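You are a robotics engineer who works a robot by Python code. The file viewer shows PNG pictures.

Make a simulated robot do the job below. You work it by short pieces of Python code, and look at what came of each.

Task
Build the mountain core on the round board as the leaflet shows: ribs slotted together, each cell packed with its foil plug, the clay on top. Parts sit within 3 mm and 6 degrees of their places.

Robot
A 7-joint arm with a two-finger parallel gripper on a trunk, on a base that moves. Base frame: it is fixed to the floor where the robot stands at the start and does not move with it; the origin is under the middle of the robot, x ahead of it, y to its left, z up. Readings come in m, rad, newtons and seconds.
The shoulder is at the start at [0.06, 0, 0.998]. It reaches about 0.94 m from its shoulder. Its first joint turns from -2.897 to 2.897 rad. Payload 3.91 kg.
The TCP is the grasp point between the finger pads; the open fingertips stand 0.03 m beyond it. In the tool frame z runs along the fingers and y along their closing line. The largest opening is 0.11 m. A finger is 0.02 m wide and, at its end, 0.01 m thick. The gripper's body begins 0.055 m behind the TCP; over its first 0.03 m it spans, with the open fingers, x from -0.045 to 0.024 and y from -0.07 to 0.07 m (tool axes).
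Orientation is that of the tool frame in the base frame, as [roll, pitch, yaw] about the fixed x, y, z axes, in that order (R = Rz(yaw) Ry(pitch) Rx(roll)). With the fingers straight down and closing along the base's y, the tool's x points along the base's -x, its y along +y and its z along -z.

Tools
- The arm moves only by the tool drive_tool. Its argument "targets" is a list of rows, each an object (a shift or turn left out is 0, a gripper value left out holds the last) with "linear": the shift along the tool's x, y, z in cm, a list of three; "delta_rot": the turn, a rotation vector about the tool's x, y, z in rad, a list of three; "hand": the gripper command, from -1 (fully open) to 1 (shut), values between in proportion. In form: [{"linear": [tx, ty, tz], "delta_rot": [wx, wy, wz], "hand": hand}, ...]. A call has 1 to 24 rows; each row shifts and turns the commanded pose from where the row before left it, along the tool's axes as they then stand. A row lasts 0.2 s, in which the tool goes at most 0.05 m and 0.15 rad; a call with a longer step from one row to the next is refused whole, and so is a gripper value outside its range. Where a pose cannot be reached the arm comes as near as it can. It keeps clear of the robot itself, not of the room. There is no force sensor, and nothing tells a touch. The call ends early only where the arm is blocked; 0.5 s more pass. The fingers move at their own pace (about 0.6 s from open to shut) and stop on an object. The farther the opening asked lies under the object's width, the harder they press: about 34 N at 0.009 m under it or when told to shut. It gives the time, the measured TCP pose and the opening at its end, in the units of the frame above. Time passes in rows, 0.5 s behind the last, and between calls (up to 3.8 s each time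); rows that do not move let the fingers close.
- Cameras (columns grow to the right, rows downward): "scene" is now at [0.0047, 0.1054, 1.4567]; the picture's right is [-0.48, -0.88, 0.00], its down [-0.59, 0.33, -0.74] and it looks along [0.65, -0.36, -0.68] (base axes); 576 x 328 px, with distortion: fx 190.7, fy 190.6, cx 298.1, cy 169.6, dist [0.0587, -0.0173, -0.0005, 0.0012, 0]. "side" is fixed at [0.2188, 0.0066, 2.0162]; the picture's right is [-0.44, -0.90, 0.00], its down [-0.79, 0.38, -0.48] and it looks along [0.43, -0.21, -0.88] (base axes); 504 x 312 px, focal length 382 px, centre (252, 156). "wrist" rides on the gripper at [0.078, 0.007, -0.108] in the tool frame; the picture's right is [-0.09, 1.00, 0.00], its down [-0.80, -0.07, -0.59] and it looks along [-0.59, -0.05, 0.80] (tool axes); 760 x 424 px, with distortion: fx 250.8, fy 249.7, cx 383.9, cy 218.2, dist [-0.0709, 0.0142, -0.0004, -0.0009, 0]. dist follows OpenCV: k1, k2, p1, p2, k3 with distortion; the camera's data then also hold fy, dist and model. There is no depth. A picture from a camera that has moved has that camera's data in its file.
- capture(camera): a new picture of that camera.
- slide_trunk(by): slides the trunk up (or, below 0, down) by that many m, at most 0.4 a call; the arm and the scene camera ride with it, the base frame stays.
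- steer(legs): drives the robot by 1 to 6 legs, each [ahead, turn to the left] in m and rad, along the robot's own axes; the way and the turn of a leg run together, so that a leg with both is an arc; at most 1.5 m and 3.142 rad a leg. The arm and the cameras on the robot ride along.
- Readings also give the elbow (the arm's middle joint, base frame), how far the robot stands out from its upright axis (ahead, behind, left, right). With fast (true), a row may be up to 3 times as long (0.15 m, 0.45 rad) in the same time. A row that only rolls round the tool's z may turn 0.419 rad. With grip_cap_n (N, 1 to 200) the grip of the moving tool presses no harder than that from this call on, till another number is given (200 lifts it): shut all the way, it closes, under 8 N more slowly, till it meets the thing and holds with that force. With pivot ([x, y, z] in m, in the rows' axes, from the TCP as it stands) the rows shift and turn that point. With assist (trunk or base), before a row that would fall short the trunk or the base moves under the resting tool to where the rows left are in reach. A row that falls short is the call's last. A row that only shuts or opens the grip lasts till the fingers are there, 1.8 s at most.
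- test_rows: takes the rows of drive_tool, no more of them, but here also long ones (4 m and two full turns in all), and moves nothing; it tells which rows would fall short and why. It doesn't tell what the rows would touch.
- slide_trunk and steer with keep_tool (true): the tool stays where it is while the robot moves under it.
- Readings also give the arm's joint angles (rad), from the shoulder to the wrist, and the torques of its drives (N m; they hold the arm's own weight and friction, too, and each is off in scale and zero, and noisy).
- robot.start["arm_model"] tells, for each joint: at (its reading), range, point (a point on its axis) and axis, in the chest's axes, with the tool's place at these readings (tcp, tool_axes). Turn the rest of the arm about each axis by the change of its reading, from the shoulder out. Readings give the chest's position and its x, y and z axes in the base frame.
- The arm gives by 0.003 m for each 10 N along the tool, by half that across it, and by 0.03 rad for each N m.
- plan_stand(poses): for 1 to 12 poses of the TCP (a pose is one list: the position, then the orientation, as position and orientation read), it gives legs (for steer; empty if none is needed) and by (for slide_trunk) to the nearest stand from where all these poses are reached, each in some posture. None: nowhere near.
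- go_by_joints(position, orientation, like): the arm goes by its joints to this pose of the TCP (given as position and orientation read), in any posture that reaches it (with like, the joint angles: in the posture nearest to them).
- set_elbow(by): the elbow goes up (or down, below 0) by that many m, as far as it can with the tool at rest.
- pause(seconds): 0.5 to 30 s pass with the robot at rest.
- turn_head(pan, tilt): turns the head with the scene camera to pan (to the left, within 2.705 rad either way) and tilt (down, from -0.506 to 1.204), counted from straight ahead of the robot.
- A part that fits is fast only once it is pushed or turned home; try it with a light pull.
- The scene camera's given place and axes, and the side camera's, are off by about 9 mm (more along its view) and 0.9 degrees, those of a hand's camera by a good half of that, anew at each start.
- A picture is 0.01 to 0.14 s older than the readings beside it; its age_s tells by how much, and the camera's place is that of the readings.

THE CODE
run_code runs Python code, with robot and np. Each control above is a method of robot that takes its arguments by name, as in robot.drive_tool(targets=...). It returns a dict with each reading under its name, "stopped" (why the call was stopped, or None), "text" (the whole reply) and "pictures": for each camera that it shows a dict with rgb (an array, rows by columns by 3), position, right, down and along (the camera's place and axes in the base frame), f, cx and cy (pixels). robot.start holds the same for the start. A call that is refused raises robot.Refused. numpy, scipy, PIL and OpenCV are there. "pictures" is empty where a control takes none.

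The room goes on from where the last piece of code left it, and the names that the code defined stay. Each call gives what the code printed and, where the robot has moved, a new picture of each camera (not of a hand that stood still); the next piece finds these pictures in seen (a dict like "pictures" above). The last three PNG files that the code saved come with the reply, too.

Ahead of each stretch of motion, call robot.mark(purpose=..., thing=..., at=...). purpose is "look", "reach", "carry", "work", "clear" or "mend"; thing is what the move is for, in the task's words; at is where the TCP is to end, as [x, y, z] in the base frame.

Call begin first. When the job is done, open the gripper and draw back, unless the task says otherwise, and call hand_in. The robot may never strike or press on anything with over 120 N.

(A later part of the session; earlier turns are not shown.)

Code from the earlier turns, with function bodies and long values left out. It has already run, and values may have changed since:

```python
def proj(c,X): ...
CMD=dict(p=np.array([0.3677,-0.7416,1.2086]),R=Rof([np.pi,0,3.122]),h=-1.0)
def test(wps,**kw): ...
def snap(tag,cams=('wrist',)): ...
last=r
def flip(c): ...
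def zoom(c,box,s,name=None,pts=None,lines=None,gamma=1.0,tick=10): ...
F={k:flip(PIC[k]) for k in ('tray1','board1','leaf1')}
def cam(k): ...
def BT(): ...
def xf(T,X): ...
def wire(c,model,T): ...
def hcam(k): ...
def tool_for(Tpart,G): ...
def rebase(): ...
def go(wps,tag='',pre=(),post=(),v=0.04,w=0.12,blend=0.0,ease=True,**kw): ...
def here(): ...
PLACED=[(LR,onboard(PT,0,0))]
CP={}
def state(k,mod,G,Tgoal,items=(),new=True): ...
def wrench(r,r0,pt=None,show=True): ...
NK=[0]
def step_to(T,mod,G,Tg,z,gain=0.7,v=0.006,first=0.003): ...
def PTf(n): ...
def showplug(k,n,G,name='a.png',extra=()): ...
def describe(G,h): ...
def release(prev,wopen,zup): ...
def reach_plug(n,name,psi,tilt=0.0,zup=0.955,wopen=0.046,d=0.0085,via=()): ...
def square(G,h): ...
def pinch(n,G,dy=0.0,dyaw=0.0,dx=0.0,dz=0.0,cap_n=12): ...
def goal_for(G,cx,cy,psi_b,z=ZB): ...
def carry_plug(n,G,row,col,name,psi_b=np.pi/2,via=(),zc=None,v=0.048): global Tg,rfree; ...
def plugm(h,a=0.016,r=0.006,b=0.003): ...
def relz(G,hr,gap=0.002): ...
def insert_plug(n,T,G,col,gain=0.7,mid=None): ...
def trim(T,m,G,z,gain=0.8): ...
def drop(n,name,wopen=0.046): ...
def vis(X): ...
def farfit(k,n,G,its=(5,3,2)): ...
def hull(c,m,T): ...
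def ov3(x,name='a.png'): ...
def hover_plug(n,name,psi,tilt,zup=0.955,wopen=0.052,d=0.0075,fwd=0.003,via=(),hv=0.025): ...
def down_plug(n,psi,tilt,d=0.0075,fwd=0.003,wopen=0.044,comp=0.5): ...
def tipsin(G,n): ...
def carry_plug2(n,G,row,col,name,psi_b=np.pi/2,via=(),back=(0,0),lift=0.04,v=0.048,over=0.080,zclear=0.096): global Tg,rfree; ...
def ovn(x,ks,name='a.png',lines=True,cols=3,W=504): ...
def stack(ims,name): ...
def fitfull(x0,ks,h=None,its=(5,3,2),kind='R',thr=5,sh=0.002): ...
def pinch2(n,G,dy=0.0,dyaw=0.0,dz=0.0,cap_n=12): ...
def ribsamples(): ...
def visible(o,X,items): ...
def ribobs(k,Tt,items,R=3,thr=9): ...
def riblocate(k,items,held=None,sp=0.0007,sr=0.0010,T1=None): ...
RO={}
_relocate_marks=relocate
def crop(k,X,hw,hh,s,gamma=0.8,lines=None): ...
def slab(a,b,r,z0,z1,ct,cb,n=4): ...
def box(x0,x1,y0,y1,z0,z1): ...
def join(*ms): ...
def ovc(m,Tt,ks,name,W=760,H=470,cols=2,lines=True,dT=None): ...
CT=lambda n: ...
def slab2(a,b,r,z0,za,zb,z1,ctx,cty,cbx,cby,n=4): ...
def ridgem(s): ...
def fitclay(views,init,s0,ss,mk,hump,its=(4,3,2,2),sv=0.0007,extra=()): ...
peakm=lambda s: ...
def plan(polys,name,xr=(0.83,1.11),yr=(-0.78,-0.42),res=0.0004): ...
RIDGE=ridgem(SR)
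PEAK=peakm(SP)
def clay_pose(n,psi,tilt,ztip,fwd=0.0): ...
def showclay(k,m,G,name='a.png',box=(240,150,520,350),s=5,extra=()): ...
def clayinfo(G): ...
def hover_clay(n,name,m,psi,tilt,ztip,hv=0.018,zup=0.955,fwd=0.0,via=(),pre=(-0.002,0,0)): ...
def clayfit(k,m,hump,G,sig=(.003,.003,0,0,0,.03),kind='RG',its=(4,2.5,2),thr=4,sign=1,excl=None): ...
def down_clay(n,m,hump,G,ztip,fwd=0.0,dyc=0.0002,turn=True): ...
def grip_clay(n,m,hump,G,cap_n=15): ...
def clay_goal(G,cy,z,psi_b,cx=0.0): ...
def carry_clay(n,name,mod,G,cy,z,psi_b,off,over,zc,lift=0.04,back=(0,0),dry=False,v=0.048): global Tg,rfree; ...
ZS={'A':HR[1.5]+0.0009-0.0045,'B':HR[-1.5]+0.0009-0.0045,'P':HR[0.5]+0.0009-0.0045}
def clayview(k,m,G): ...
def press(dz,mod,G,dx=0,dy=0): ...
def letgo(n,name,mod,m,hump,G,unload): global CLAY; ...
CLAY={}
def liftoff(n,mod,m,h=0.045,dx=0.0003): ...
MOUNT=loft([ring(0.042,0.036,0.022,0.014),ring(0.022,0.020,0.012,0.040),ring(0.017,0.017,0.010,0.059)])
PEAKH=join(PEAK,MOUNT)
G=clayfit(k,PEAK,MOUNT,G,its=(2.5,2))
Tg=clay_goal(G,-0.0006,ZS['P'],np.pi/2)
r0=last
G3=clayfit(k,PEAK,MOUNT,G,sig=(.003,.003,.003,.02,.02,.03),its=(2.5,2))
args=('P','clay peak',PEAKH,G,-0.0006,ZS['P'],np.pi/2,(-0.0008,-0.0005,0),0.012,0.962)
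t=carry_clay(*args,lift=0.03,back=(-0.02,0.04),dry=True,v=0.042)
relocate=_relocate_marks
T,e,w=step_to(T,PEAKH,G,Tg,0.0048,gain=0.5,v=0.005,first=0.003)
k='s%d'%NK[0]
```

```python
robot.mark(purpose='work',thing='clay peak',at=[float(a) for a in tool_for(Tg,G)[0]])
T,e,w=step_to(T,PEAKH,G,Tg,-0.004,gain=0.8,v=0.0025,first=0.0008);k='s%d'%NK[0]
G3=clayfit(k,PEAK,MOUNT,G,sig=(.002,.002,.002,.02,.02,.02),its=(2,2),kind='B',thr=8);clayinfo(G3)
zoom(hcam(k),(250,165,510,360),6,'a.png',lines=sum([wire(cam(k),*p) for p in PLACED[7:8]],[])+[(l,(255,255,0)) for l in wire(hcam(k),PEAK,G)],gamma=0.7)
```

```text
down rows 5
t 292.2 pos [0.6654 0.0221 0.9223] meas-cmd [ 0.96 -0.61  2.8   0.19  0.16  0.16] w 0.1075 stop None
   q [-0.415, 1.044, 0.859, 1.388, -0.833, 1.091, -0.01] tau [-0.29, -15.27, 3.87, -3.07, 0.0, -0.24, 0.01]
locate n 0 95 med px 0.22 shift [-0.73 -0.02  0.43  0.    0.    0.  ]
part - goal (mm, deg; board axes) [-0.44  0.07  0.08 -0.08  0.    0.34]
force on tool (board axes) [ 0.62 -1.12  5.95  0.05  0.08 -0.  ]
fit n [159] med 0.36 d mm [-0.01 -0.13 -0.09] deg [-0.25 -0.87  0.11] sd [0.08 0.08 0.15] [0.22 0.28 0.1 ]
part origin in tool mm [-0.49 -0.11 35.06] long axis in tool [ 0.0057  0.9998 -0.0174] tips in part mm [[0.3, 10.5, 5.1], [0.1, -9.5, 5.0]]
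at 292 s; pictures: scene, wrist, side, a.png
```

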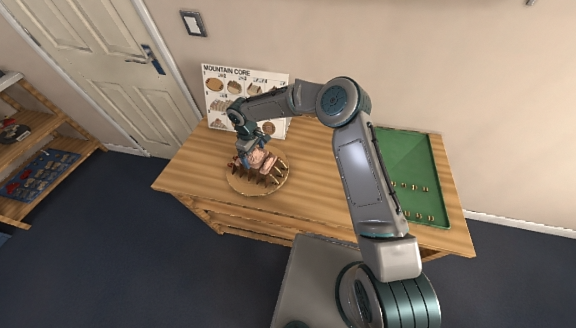

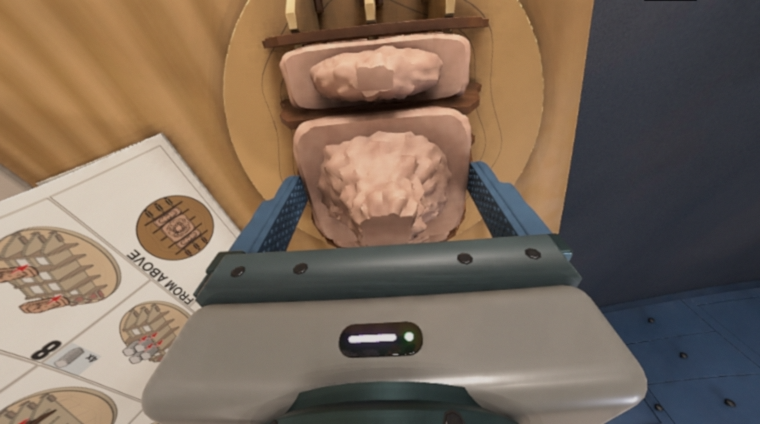

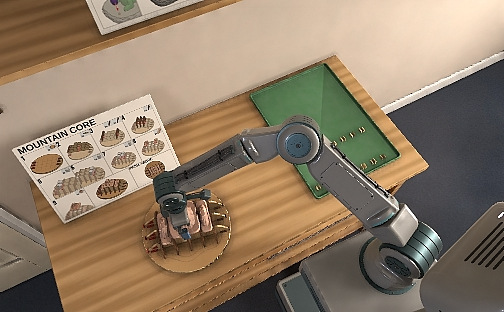

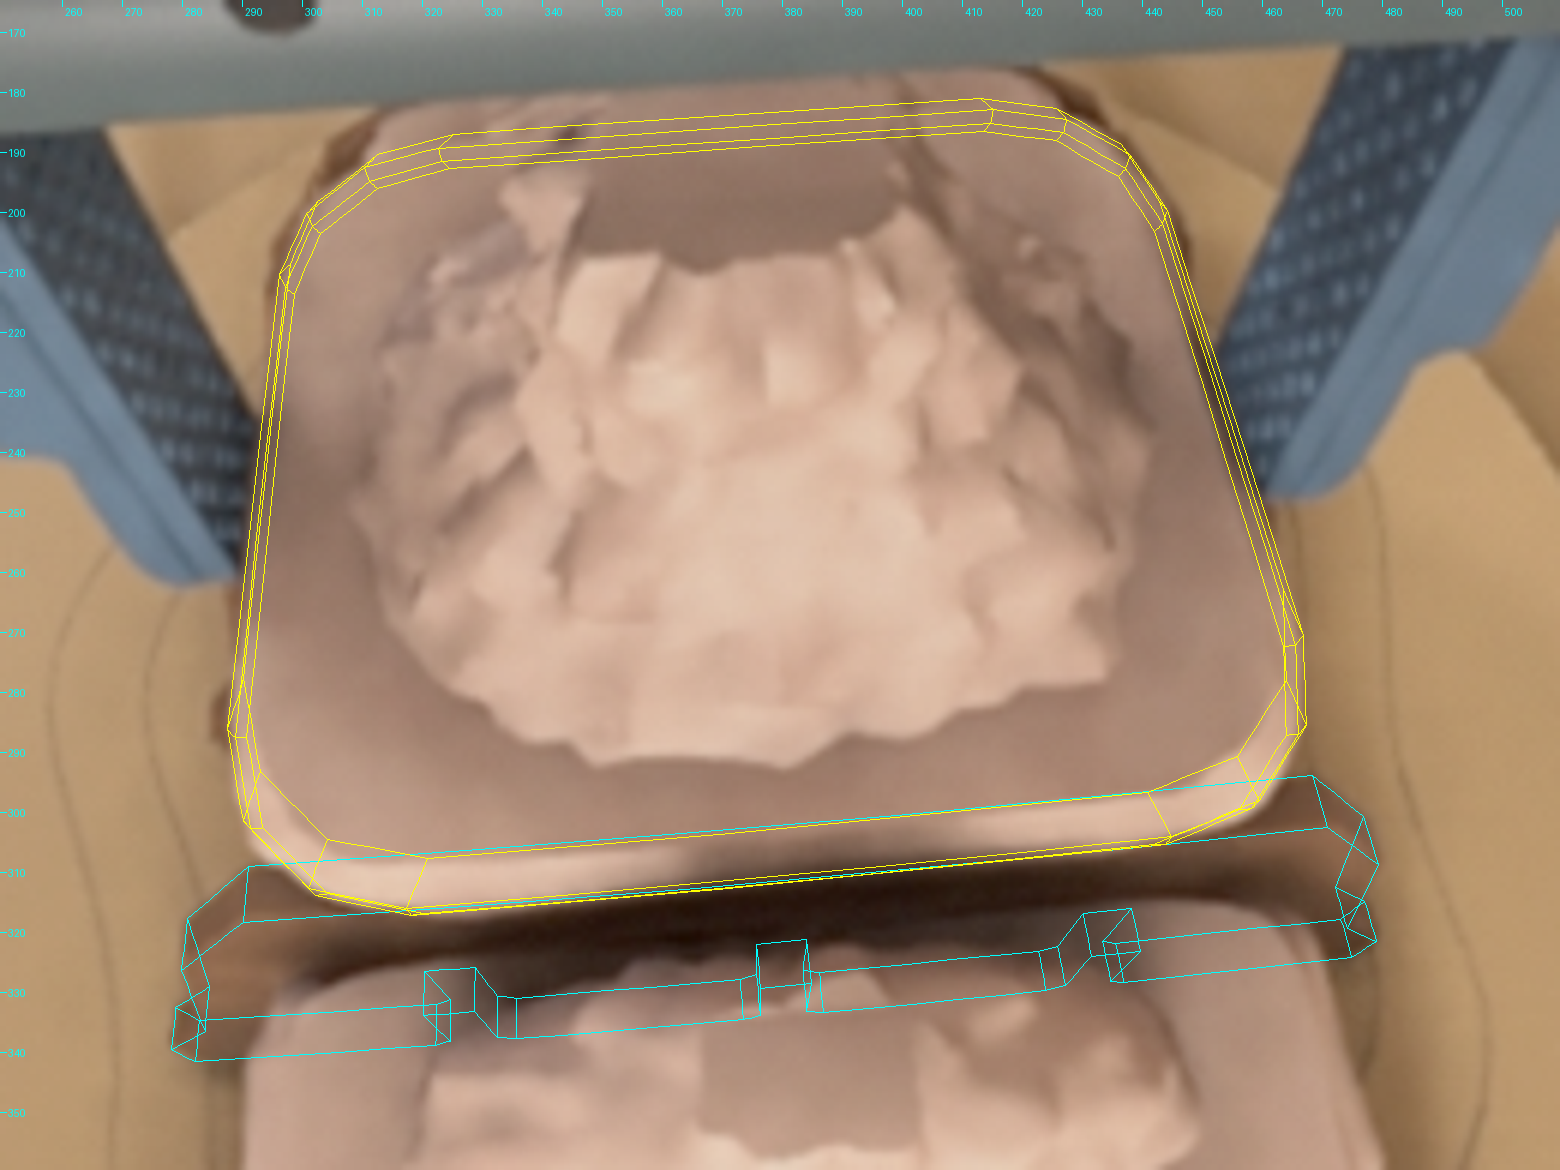

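```python
T,G2=letgo('P','clay peak',PEAKH,PEAK,MOUNT,G,0.0032)
print(G2)
```

```text
open rows 4
t 293.1 pos [0.6661 0.0211 0.9233] meas-cmd [ 1.17 -1.13  0.12  0.22  0.25  0.21] w 0.1099 stop None
   q [-0.414, 1.042, 0.859, 1.391, -0.831, 1.089, -0.012] tau [0.09, -17.73, 4.39, -3.41, -0.06, -0.03, 0.05]
locate n 0 95 med px 0.3 shift [-0.48  0.14 -0.62  0.    0.   -0.01]
part origin in tool mm [-1.    0.25 34.74] long axis in tool [ 0.0026  1.     -0.0003] tips in part mm [[-0.2, 11.0, 4.7], [-0.3, -9.0, 4.7]]
[[ 0.0026  1.     -0.0002 -0.001 ]
 [ 1.     -0.0026 -0.0003  0.0003]
 [-0.0003 -0.0002 -1.      0.0347]
 [ 0.      0.      0.      1.    ]]
at 293 s; pictures: scene, wrist, side, a.png, b.png
```

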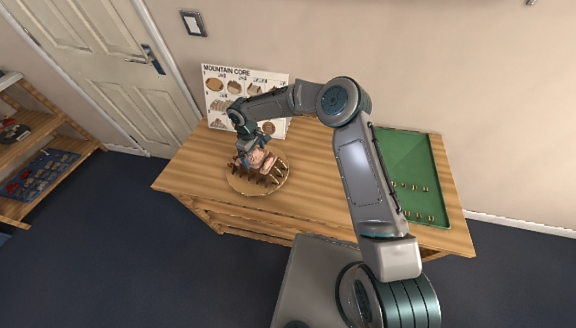

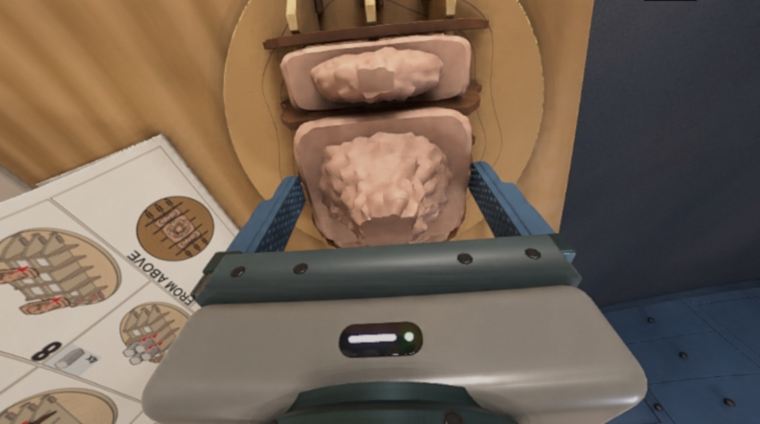

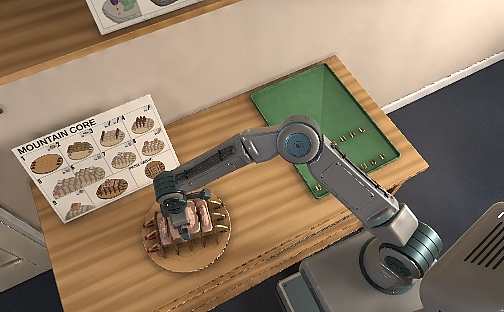

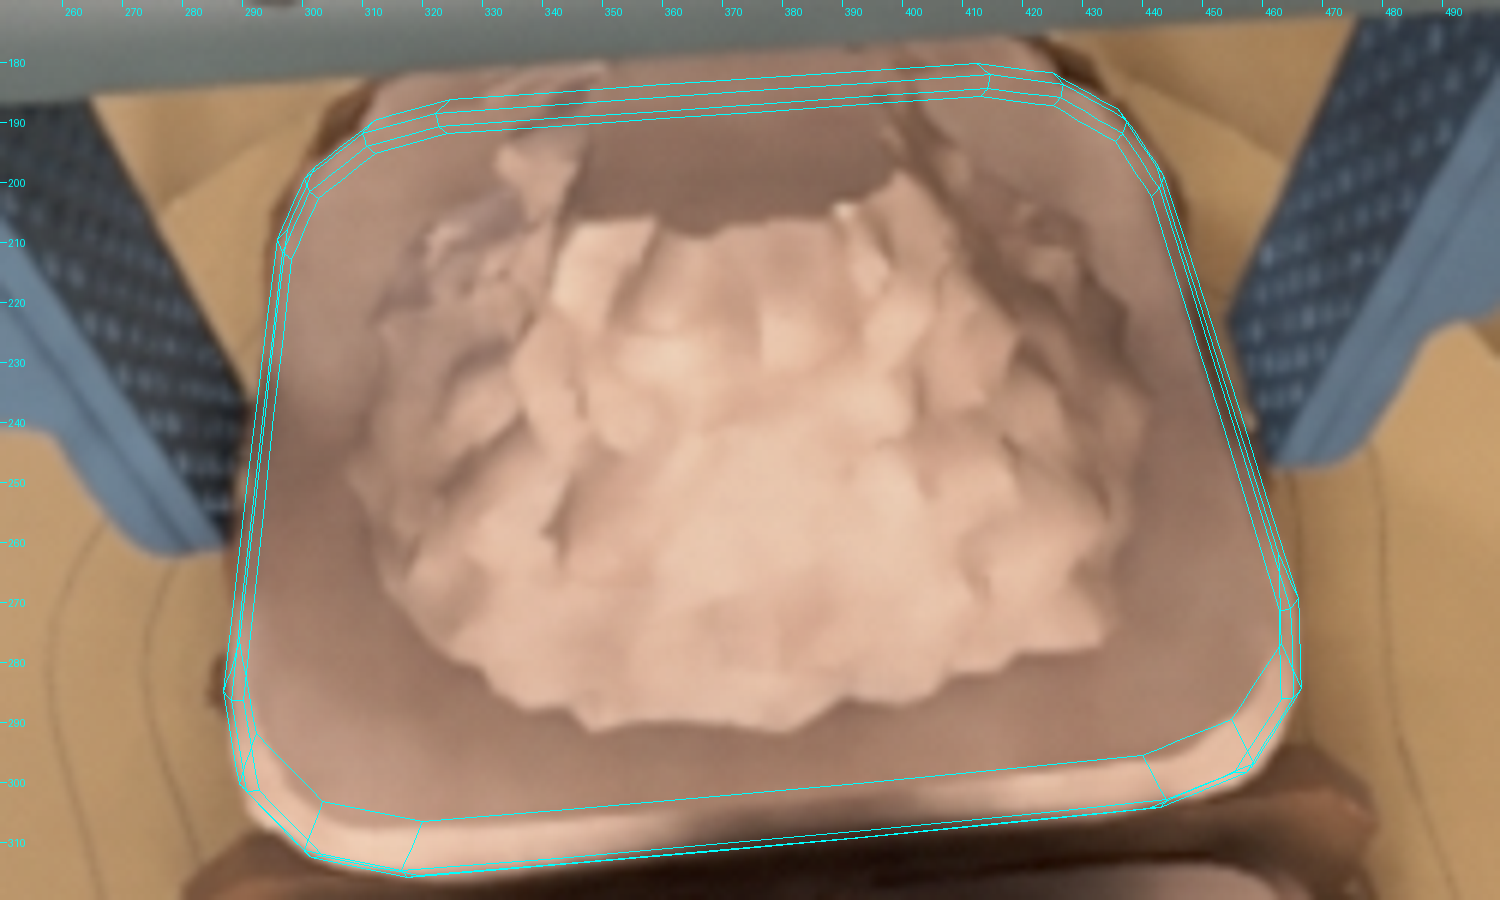

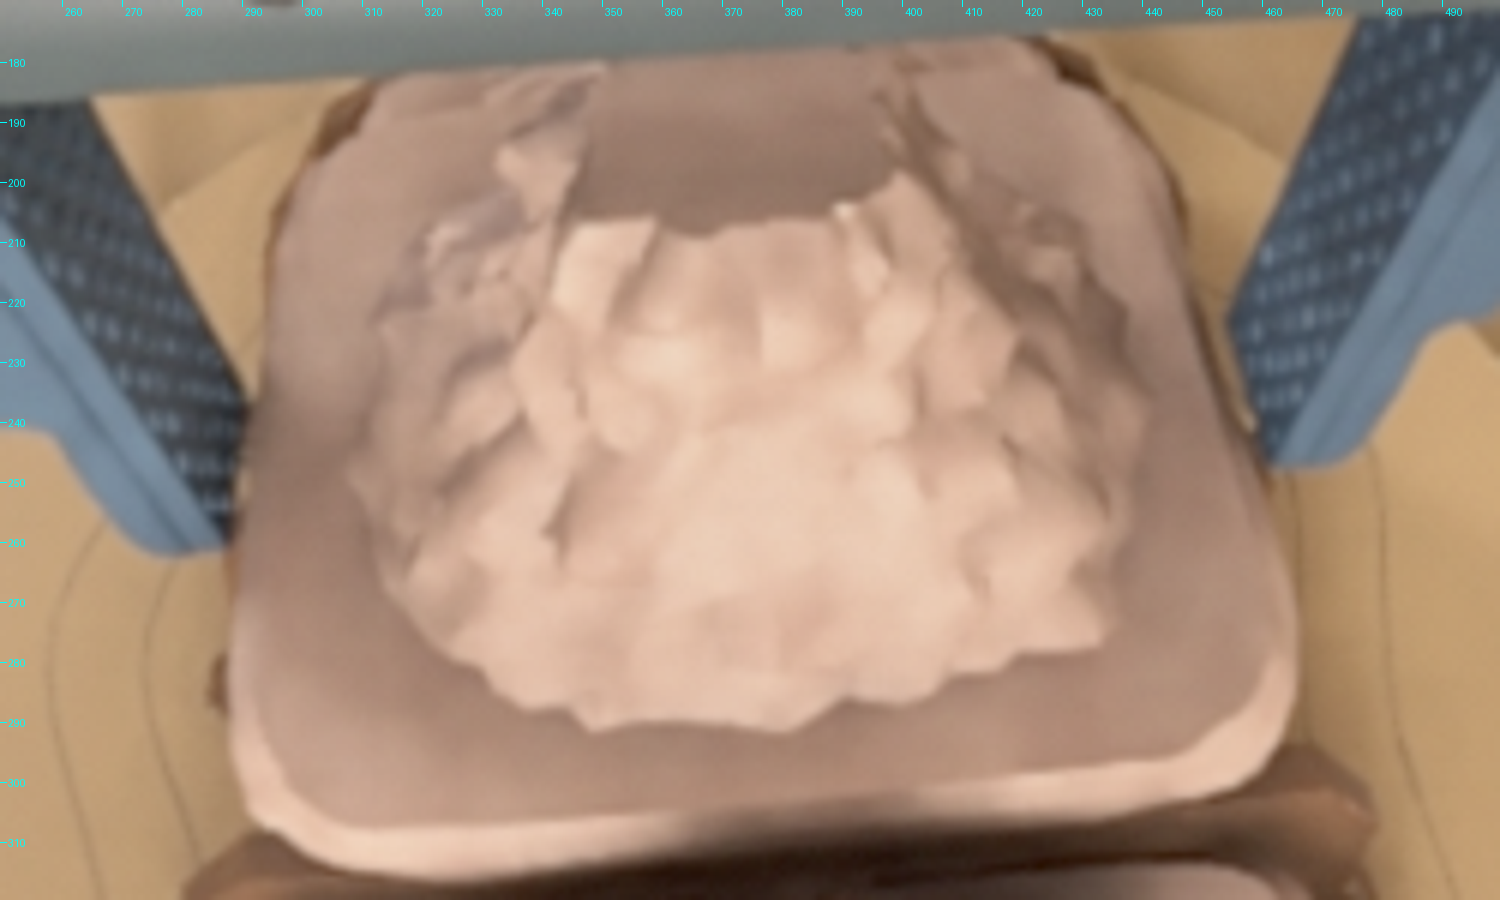

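```python
p0=here();robot.mark(purpose='clear',thing='clay peak',at=[float(p0[0]),float(p0[1]),float(p0[2]+0.085)])
T,G2=liftoff('P',PEAKH,PEAK,h=0.085,dx=-0.0001)
print(T)
```

```text
up rows 7
t 295.0 pos [0.6646 0.0232 1.0079] meas-cmd [0.11 0.04 0.14 0.18 0.12 0.25] w 0.1099 stop None
   q [-0.393, 0.935, 0.927, 1.344, -0.756, 1.229, -0.058] tau [0.13, -16.59, 4.5, -4.69, 0.06, 0.11, 0.04]
locate n 0 178 med px 0.17 shift [ 0.06 -0.19 -0.3   0.    0.   -0.01]
[[-0.1646 -0.9864  0.002   0.6642]
 [-0.9864  0.1646 -0.0013  0.0225]
 [ 0.0009 -0.0022 -1.      1.008 ]
 [ 0.      0.      0.      1.    ]]
at 295 s; pictures: scene, wrist, side, a.png, b.png
```

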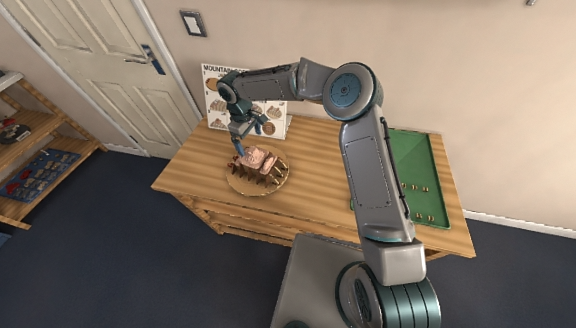

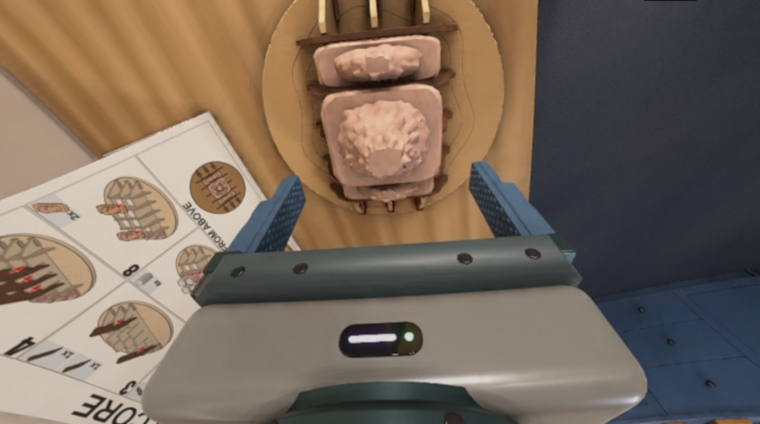

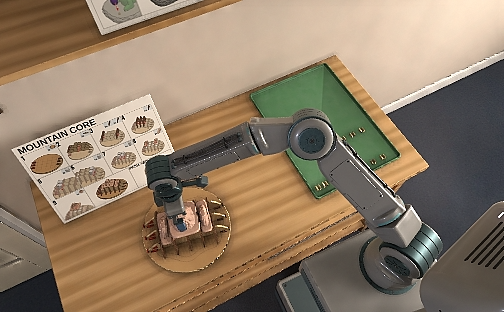

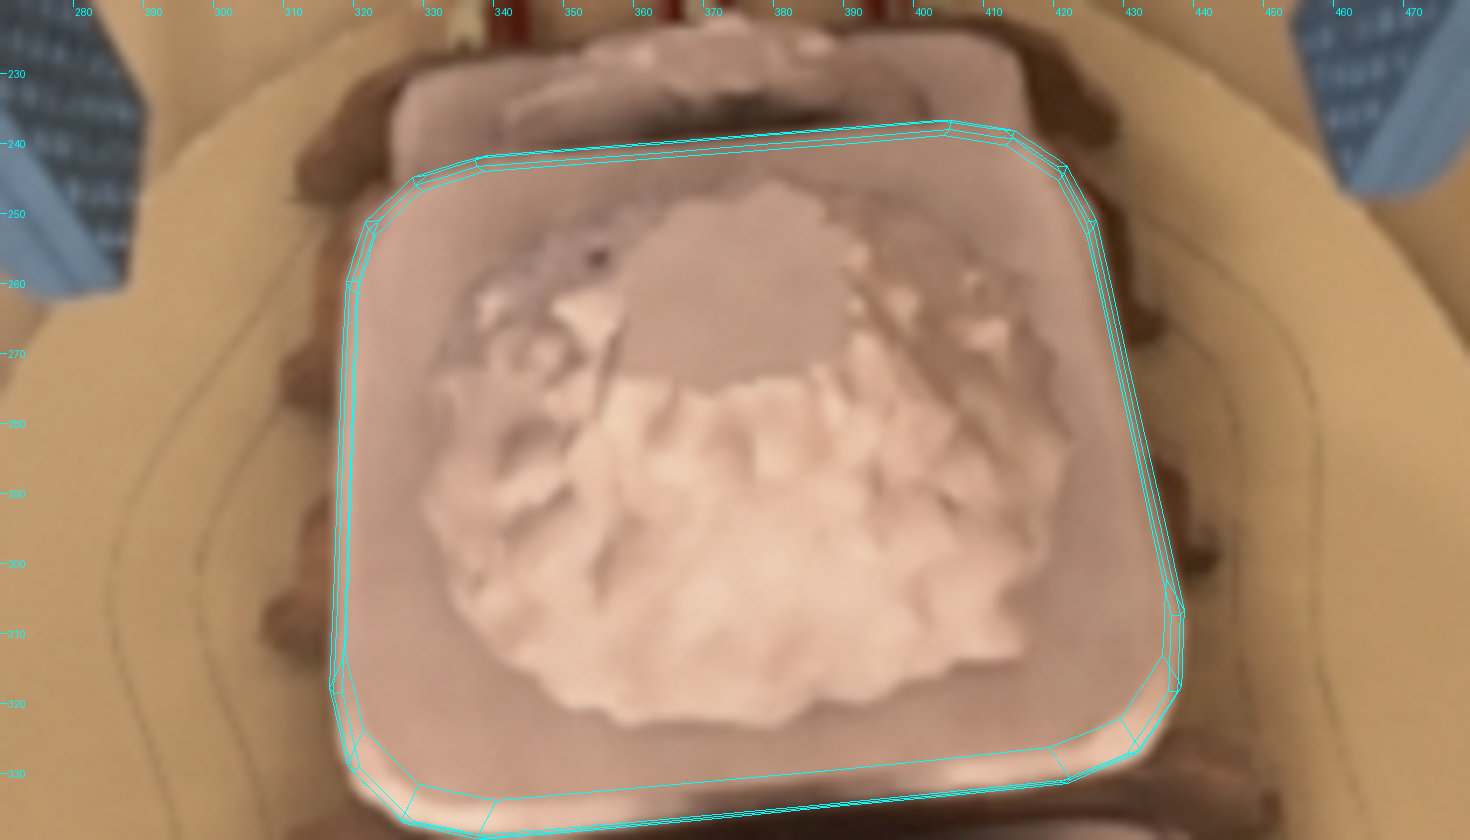

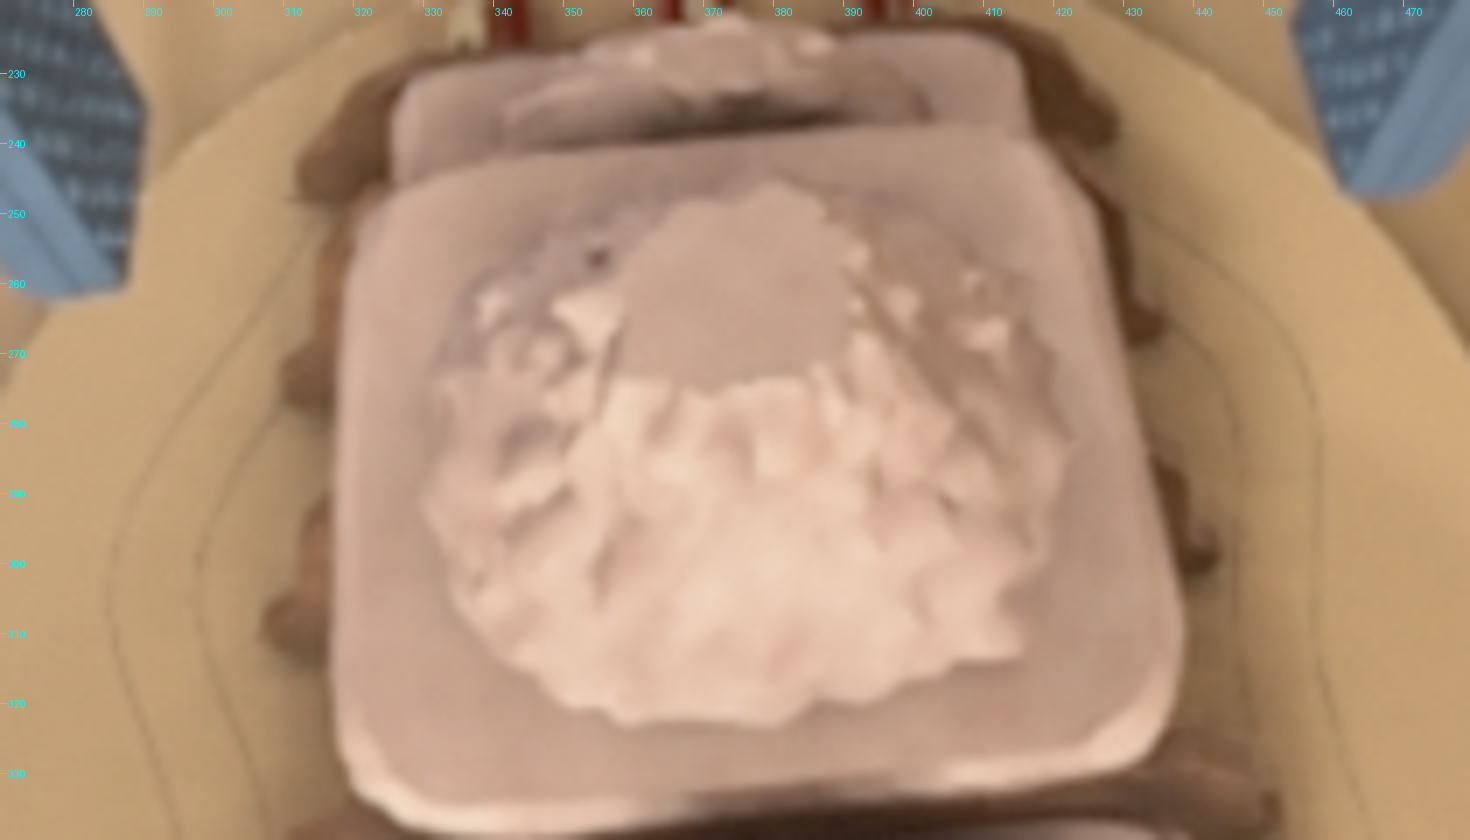

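```python
goal=np.array([0.60,-0.12,1.06])
wps=[(goal,None,None)]
print(test(wps))
robot.mark(purpose='clear',thing='mountain core',at=[float(x) for x in goal])
go(wps,'back',v=0.035)
k='final';F[k]=flip(snap(k))
items=PLACED+[(PEAKH,CLAY['P'])]
try:
    T=relocate(k,items)
except Exception as e:
    print('reloc',e)
u,v=proj(hcam(k),xf(np.linalg.inv(T),BT()[:3,3]+[0,0,0.05]))[0];print(u,v)
box=(u-110,v-75,u+110,v+75)
zoom(F[k],box,6,'a.png',gamma=0.75)
```

```text
6 every row is in reach
{'stopped': None, 'text': 'every row is in reach', 'every row is in reach': '', 'pictures': {}}
back rows 6
t 296.7 pos [ 0.6027 -0.1205  1.0582] meas-cmd [ 2.82 -0.15 -1.74  0.26  0.12  0.18] w 0.1099 stop None
   q [0.042, 0.583, 1.131, 1.89, -0.609, 1.065, -0.084] tau [0.64, -11.1, 4.04, -4.32, 0.11, 0.1, -0.06]
locate n 0 139 med px 0.11 shift [-0.36 -0.02  0.15  0.02  0.01  0.  ]
391.4881074093379 203.6603336746579
at 297 s; pictures: scene, wrist, side, a.png
```

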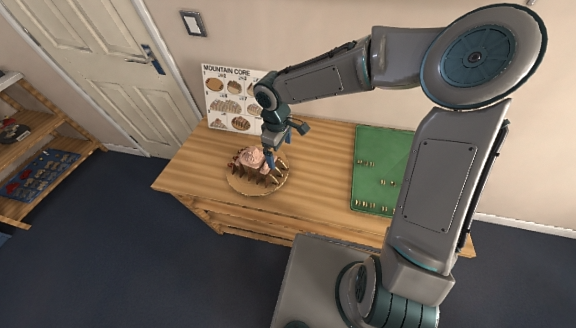

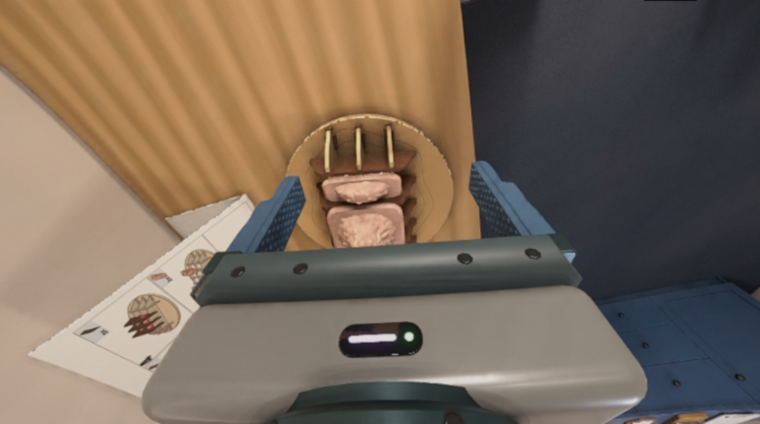

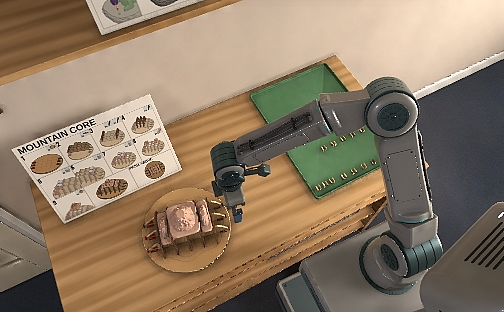

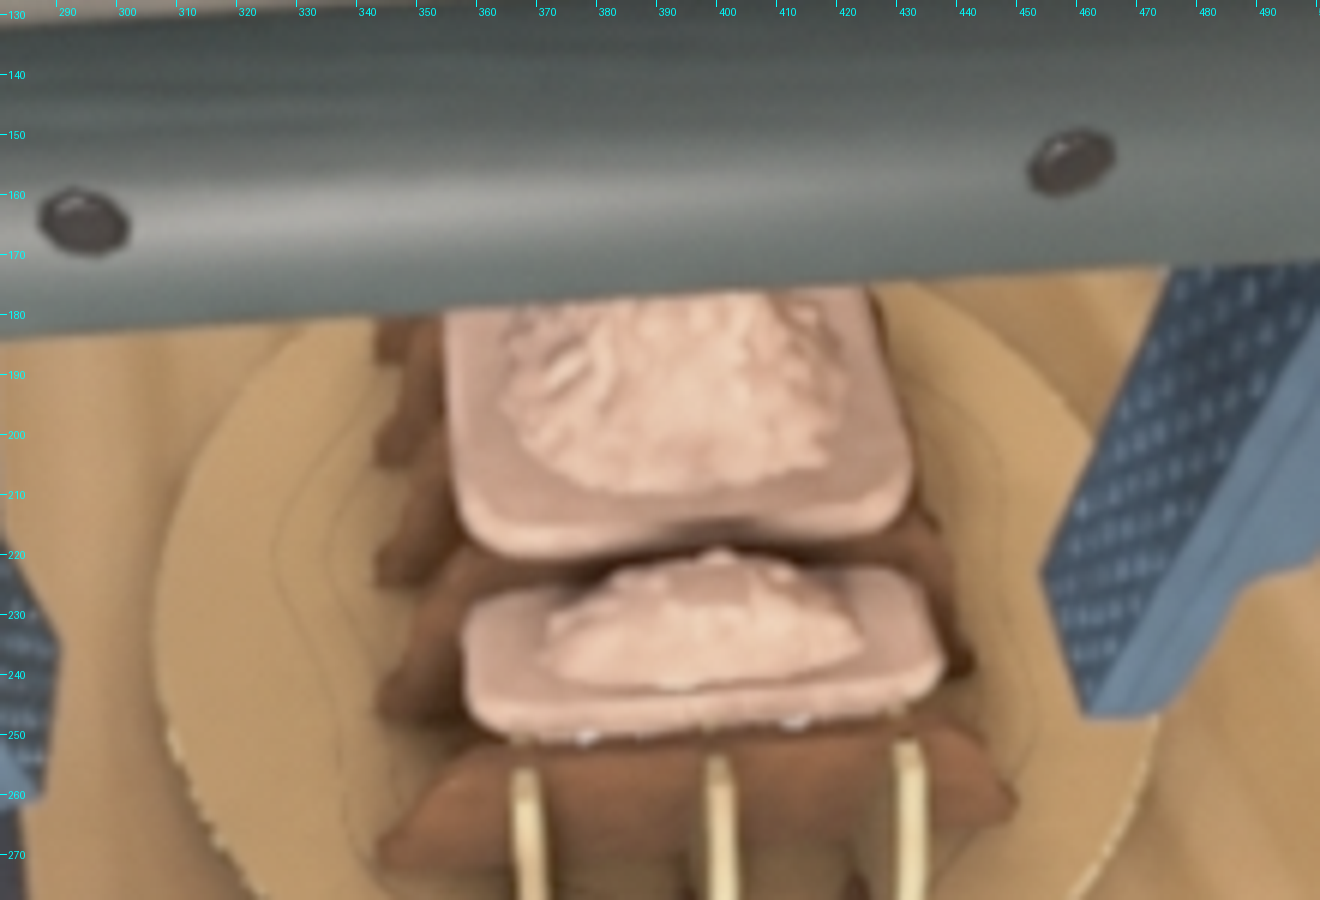

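```python
c=cam('final')
L=[]
for mod,Tw in items: L+=wire(c,mod,Tw)
try:
    zoom(F['final'],(325,170,465,300),9,'a.png',gamma=0.75,lines=L)
except Exception as e: print(e)
from PIL import Image
s=robot.capture(camera='side')['pictures']['side']['rgb']
im=Image.fromarray(s).crop((125,170,250,285)).resize((1125,1035),Image.BICUBIC);im.save('b.png')
s0=robot.start['pictures']['side']['rgb']
Image.fromarray(np.vstack([s0,s])).resize((1008,1248),Image.BICUBIC).save('c.png')
```

```text
at 297 s; pictures: a.png, b.png, c.png
```

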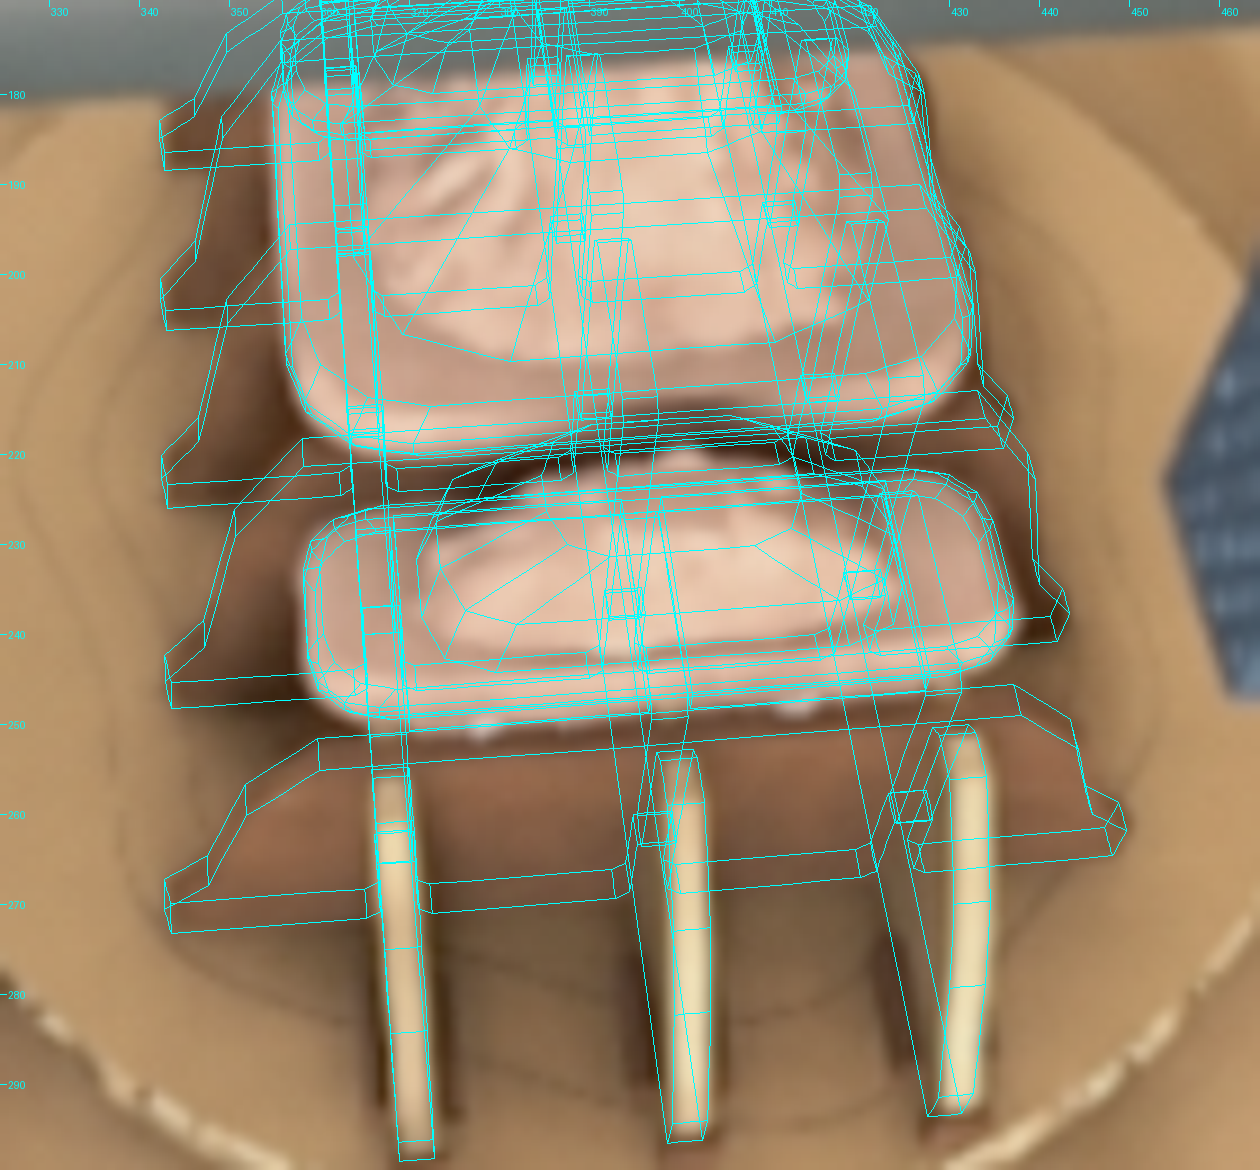

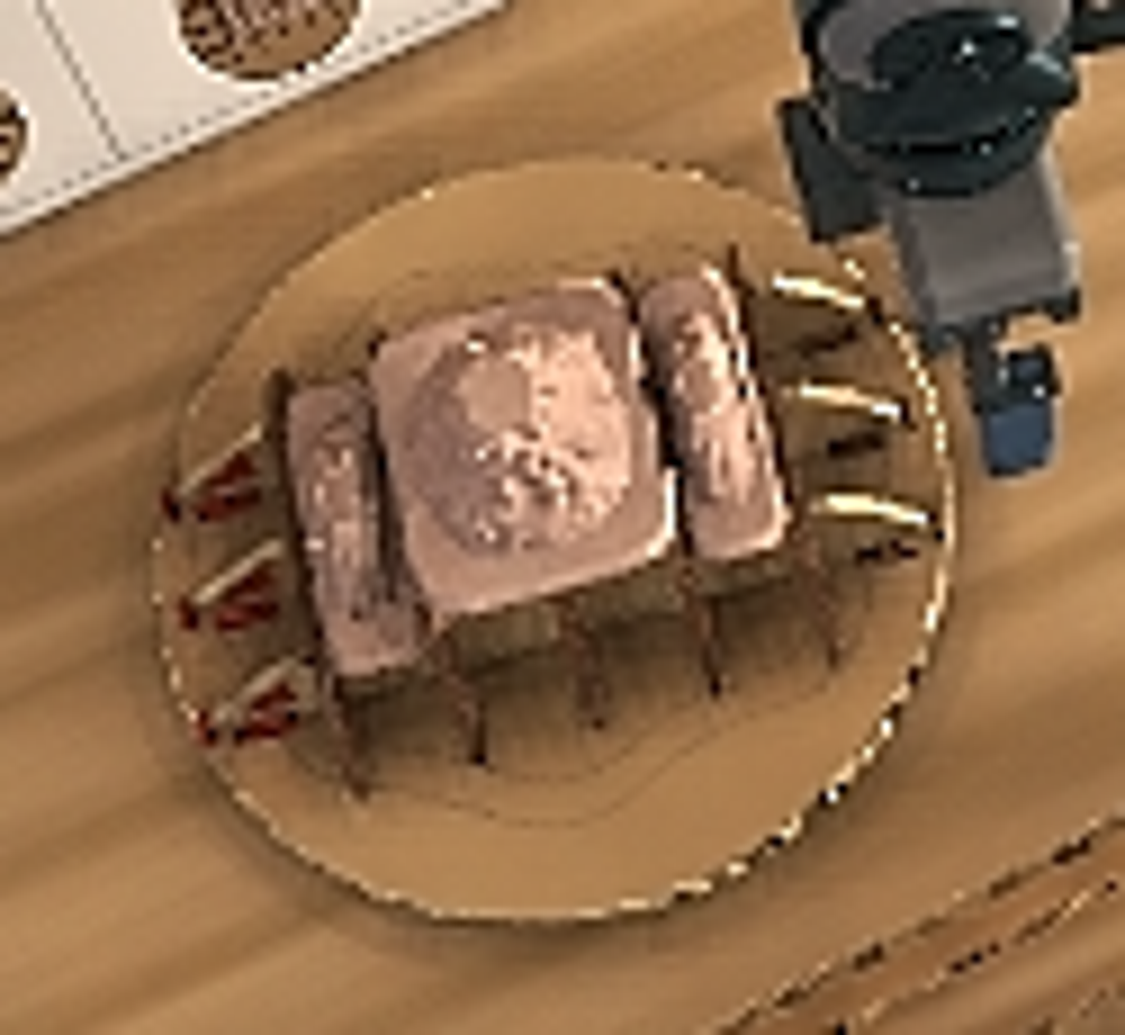

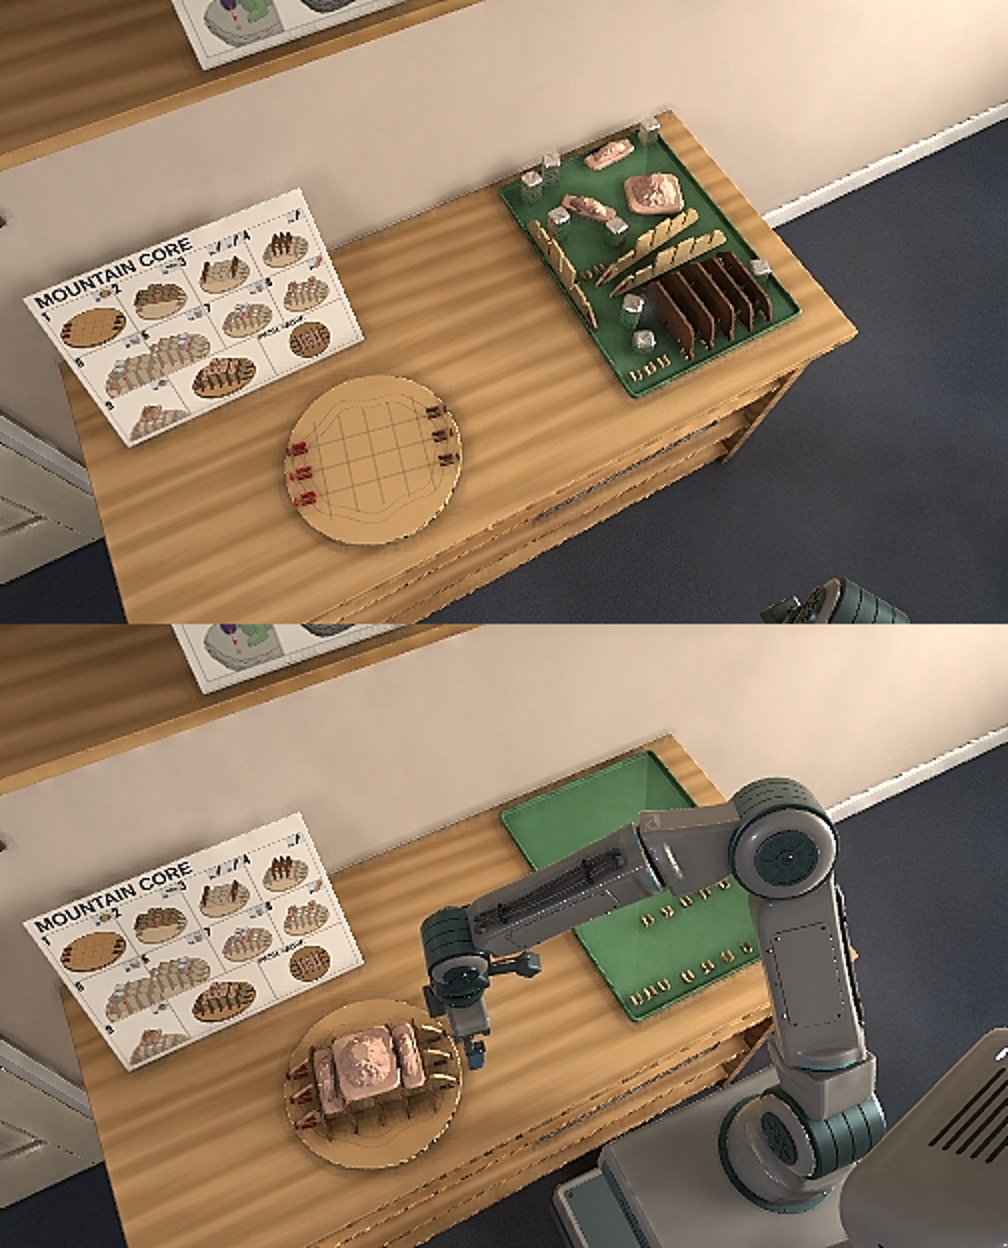

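Request:
hand_in()

```text
Handed in.
```

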